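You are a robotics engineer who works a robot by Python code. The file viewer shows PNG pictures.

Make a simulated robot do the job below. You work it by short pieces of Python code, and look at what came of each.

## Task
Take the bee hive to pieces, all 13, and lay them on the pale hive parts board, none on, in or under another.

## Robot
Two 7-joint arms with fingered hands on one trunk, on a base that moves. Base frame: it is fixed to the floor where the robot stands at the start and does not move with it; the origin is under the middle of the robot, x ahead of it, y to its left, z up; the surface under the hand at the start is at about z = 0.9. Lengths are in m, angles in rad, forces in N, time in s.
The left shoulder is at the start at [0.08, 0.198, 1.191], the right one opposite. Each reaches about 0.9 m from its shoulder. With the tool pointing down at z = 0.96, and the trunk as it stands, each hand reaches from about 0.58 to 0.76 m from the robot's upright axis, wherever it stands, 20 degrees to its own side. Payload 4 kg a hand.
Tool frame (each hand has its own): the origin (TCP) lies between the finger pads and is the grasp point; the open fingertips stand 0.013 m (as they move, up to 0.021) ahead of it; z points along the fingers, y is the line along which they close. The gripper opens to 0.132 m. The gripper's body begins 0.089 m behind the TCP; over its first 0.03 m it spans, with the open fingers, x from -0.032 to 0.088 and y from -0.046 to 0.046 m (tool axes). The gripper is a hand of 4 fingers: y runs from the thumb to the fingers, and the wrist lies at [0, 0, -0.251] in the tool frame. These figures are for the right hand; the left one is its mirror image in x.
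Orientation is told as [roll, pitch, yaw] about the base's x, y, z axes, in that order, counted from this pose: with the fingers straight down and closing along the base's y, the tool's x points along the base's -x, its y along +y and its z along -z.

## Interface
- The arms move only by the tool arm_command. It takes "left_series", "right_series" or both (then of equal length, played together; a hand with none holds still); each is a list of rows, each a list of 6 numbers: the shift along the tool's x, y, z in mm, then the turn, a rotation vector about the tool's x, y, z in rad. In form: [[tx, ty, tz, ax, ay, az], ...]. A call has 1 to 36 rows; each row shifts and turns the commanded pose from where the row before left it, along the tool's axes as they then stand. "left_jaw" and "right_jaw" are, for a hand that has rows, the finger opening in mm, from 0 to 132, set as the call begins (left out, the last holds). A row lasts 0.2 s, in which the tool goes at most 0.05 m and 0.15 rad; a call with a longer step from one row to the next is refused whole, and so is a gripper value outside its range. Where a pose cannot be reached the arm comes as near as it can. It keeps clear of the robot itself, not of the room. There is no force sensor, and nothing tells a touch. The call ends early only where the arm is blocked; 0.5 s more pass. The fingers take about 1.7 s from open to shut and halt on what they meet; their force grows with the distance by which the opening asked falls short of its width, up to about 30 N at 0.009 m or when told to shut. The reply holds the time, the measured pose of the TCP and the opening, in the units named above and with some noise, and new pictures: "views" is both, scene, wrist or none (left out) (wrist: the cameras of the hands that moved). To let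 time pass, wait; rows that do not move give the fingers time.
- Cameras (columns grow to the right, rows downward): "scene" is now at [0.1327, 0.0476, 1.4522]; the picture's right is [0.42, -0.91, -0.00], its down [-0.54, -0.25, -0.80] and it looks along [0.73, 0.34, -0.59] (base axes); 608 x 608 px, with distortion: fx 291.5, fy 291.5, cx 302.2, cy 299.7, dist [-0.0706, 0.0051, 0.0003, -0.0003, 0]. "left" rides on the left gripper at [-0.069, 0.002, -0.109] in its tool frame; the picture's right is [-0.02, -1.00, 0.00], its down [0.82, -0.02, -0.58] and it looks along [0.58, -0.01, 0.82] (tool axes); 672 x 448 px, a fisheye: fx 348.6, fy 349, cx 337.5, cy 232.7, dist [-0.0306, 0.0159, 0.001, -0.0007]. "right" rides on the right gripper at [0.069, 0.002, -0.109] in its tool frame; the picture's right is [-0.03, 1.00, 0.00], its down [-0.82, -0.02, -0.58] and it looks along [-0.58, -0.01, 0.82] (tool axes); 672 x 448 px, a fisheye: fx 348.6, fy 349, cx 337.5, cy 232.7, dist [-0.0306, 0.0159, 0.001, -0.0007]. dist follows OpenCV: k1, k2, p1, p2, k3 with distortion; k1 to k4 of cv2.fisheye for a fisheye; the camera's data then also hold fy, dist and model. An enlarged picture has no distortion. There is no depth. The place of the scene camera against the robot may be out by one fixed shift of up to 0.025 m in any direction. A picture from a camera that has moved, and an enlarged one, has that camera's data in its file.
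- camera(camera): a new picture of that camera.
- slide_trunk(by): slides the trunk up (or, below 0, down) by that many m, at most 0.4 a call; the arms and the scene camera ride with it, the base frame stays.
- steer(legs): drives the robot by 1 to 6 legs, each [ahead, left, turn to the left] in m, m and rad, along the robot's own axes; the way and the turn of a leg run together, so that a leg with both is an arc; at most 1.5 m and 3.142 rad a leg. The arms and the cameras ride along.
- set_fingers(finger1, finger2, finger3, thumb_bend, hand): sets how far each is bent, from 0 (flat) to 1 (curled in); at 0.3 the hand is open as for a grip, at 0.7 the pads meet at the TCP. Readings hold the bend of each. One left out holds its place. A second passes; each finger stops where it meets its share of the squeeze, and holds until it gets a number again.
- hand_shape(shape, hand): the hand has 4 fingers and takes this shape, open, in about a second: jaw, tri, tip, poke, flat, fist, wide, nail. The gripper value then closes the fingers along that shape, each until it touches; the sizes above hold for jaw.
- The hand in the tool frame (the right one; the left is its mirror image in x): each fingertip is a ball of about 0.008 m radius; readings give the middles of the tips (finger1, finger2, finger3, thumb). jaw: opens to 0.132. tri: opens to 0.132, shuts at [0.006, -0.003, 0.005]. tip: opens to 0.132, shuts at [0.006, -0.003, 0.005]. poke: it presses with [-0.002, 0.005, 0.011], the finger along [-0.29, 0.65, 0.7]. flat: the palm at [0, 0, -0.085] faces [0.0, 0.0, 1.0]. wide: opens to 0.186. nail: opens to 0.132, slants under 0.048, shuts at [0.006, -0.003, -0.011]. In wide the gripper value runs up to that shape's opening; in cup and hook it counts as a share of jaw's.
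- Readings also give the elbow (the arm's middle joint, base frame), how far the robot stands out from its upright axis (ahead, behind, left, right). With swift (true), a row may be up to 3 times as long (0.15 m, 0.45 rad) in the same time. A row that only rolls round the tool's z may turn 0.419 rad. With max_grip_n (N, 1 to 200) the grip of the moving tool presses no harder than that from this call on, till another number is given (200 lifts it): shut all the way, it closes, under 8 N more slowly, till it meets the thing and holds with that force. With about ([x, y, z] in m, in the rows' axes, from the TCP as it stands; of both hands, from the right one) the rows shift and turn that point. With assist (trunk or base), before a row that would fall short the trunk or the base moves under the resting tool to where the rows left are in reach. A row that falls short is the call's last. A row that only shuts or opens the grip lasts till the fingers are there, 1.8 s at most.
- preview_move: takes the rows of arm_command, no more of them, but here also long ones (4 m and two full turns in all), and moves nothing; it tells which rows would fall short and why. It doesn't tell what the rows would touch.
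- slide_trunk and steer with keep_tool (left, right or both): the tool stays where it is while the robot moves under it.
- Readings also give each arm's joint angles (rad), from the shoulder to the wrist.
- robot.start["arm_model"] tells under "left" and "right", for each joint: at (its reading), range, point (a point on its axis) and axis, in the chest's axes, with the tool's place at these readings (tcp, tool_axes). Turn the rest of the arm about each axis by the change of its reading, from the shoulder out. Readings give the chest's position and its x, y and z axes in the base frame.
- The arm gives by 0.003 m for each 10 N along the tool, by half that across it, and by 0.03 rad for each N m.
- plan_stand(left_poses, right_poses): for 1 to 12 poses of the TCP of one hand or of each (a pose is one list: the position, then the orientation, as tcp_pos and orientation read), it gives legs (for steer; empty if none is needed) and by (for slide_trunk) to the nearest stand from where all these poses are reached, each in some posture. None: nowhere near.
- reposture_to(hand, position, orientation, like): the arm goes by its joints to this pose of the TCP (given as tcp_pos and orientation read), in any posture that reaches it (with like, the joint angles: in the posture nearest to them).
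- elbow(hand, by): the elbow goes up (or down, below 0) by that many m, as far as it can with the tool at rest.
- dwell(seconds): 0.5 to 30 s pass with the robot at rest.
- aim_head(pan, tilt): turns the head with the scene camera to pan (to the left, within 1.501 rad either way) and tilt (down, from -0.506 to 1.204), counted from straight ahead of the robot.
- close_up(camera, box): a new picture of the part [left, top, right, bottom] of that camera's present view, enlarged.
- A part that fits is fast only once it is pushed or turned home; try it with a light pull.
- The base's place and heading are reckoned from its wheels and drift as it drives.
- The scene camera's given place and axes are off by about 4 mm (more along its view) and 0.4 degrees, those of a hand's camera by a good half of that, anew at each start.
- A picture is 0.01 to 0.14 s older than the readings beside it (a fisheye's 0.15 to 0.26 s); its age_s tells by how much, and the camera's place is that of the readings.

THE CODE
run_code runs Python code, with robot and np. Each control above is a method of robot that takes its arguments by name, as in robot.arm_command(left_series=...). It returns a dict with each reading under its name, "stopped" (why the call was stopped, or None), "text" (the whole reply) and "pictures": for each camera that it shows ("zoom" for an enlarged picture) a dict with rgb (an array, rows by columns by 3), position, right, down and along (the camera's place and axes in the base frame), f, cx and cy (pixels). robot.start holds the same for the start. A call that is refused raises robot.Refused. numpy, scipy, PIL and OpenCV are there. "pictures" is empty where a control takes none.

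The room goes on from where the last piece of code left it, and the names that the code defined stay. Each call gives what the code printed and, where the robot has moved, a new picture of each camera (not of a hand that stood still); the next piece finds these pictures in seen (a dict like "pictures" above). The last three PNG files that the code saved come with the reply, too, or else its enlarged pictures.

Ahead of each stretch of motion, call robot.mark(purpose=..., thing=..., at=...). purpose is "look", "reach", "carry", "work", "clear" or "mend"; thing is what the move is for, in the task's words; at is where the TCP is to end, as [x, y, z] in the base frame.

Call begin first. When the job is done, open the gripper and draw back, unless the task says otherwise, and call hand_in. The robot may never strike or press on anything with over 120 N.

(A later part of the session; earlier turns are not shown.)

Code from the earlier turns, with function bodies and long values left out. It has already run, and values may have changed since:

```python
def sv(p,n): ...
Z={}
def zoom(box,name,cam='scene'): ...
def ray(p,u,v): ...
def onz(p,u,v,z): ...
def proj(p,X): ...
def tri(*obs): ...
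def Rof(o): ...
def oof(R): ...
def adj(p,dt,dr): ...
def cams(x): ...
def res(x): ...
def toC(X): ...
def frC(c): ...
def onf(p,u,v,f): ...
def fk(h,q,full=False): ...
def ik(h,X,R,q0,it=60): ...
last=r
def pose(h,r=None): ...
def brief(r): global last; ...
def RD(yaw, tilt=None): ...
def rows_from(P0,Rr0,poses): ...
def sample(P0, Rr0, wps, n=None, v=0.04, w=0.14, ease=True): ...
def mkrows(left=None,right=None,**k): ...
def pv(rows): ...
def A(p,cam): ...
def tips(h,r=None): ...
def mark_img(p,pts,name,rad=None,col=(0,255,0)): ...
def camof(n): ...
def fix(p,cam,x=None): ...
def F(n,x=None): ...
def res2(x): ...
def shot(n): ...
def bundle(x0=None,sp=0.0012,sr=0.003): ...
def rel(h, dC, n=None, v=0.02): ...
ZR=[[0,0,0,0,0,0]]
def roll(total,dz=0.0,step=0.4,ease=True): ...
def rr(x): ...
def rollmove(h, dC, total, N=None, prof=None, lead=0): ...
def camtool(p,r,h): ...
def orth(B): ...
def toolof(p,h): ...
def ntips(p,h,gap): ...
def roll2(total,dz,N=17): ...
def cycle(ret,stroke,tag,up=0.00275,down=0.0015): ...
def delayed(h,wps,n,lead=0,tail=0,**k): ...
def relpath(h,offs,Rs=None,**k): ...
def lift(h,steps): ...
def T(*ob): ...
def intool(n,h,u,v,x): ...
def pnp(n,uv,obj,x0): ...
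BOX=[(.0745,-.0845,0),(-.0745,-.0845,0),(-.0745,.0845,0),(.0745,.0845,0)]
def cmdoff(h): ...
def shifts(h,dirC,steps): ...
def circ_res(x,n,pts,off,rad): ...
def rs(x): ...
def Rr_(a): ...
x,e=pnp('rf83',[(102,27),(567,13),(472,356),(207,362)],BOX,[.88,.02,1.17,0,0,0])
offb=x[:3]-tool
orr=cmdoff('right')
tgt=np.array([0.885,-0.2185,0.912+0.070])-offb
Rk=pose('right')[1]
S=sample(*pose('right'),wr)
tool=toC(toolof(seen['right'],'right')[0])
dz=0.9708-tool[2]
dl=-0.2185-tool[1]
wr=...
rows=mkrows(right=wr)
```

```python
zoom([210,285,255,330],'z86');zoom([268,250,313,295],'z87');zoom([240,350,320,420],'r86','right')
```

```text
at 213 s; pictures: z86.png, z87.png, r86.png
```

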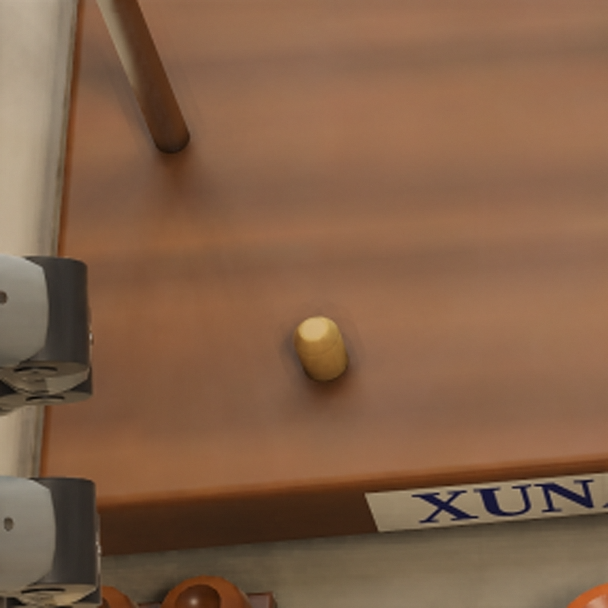

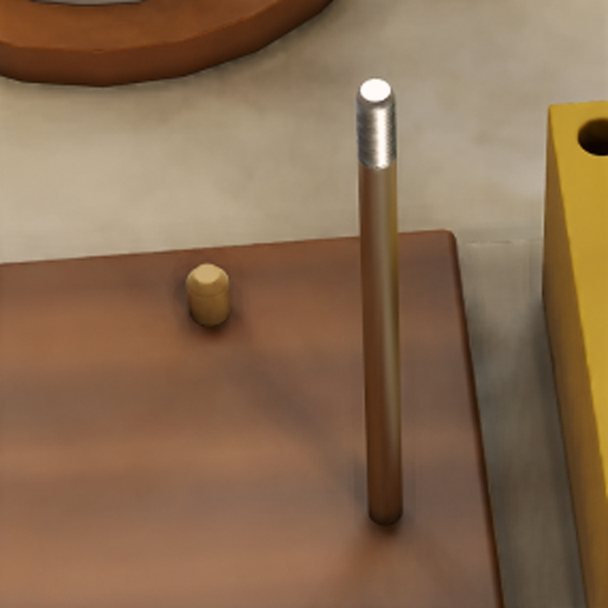

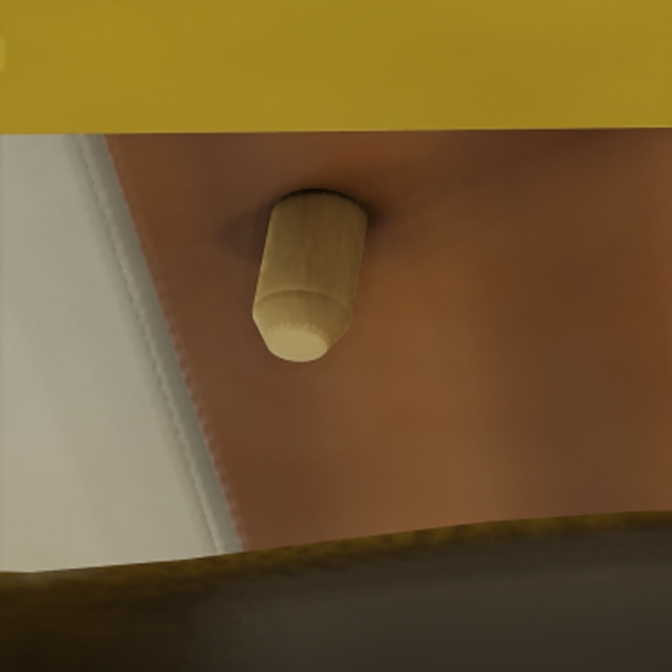

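```python
wr=[(pose('right')[0]+frC([0,0,0.055]),pose('right')[1],0.02),(frC([0.865,-0.27,1.11]),RD(90),0.035),(frC([0.80,-0.44,1.15]),RD(90),0.04)]
rows=mkrows(right=wr);rows['left_series']=ZR*len(rows['right_series']);t=pv(rows)
if 'every row' in t:
    robot.mark(purpose='clear',thing='pieces of the bee hive',at=list(frC([0.80,-0.44,1.15])))
    brief(robot.arm_command(**rows,left_jaw=132))
    zoom([195,215,435,455],'z88');zoom([100,0,560,448],'r88','right')
```

```text
preview {'right_series': 12, 'left_series': 12} every row is in reach
left fingertips at the last pose, as now bent (base frame): [[0.605, 0.382, 1.049], [0.636, 0.394, 1.062], [0.612, 0.454, 1.063], [0.581, 0.442, 1.049]]
right fingertips at the last pose, as now bent (base frame): [[0.823, -0.164, 1.159], [0.811, -0.13, 1.159], [0.989, -0.059, 1.159], [1.003, -0.093, 1.16]]
t 216.5 stopped None chest [ 0.2634 -0.0481  1.4286]
  left [0.7181 0.162  1.0608] rp [-0.004, 0.394] yawC -180.4 gap 0.1312 q [0.051, -1.035, 1.618, 1.339, 0.604, -1.85, -1.033]
  right [ 0.8014 -0.442   1.1491] rp [0.001, -0.001] yawC 89.9 gap 0.1757 q [0.398, 0.241, 1.429, 0.293, 2.096, 2.58, -1.449]
  !! ["left joints allow a turn about the tool's z of: [2.094, -4.014]", "right joints allow a turn about the tool's z of: [4.712, -1.571]"]
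at 217 s; pictures: scene, right, left, z88.png, r88.png
```

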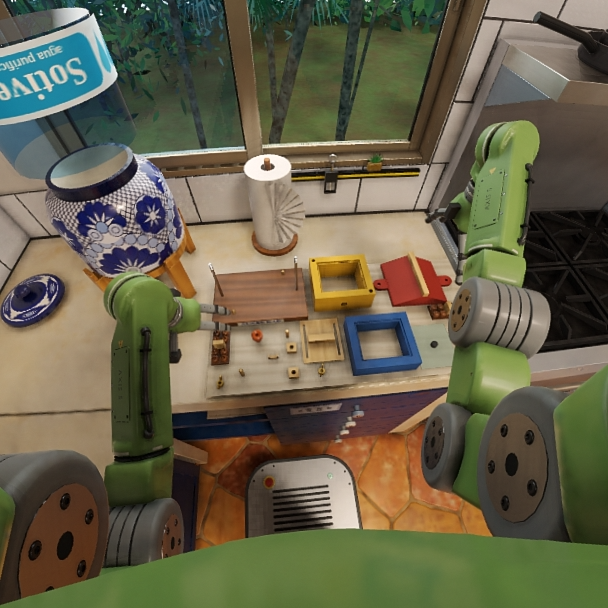

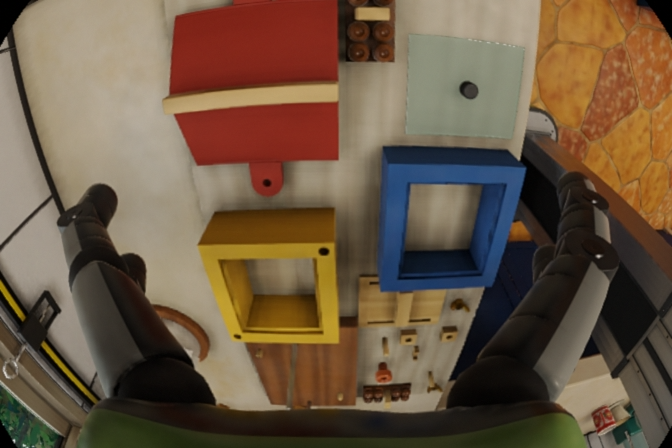

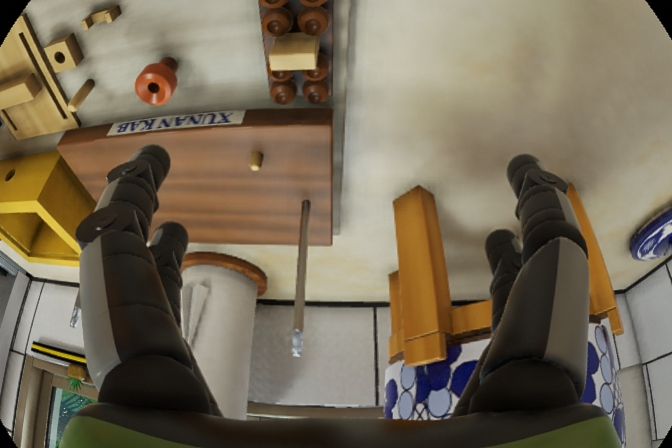

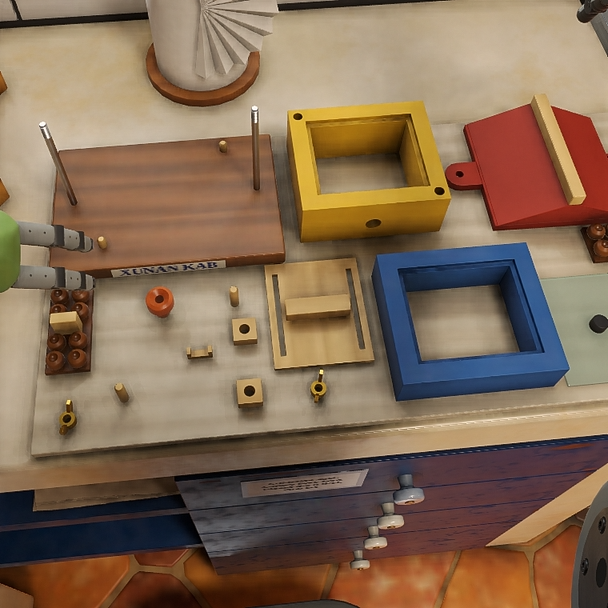

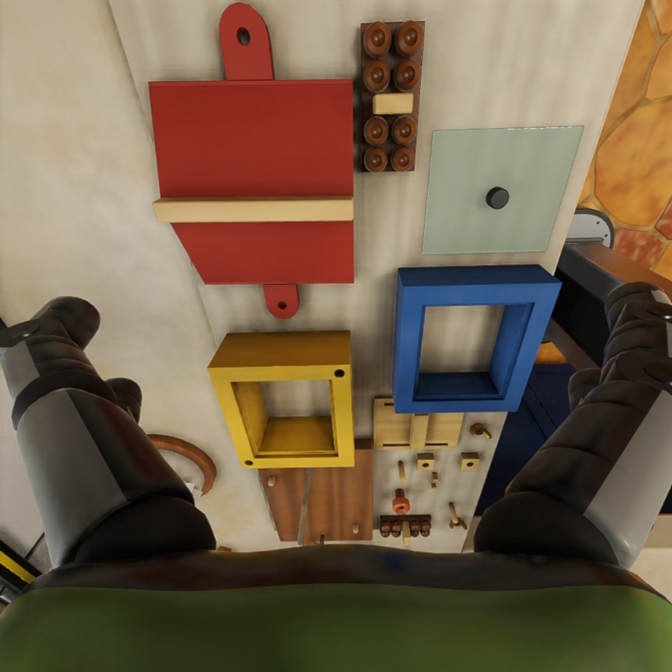

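```python
zoom([330,0,550,220],'r89','right');zoom([270,290,370,390],'z89')
```

```text
at 217 s; pictures: r89.png, z89.png
```

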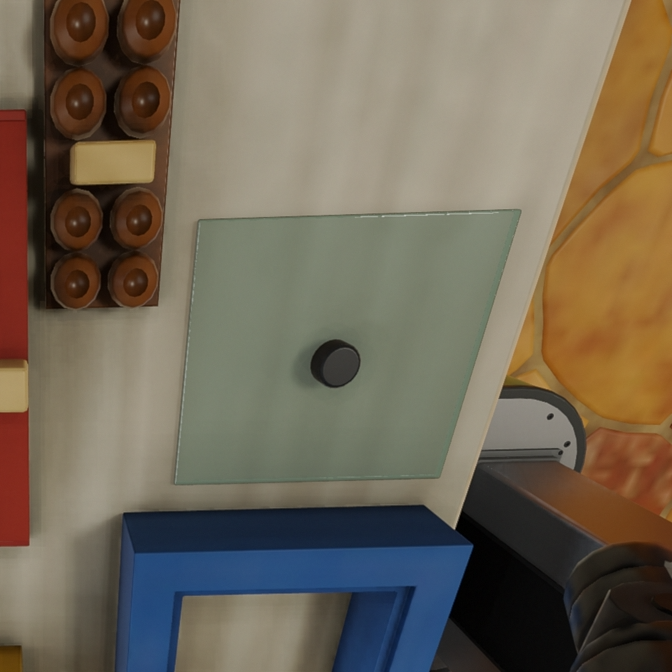

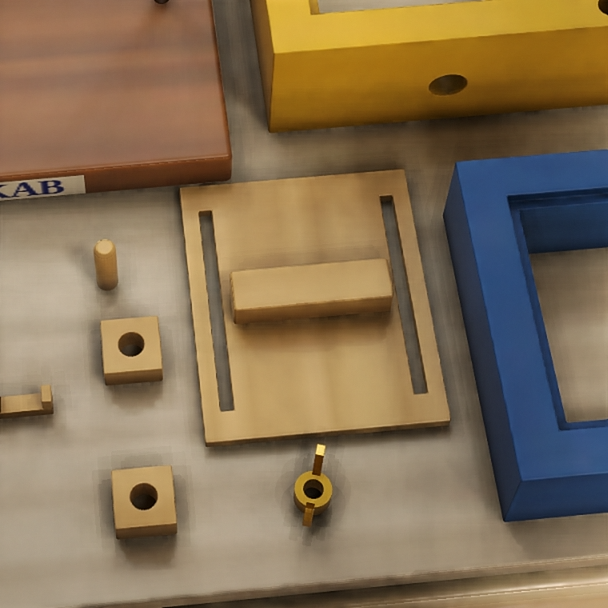

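Request:
hand_in()

```text
Handed in.
```

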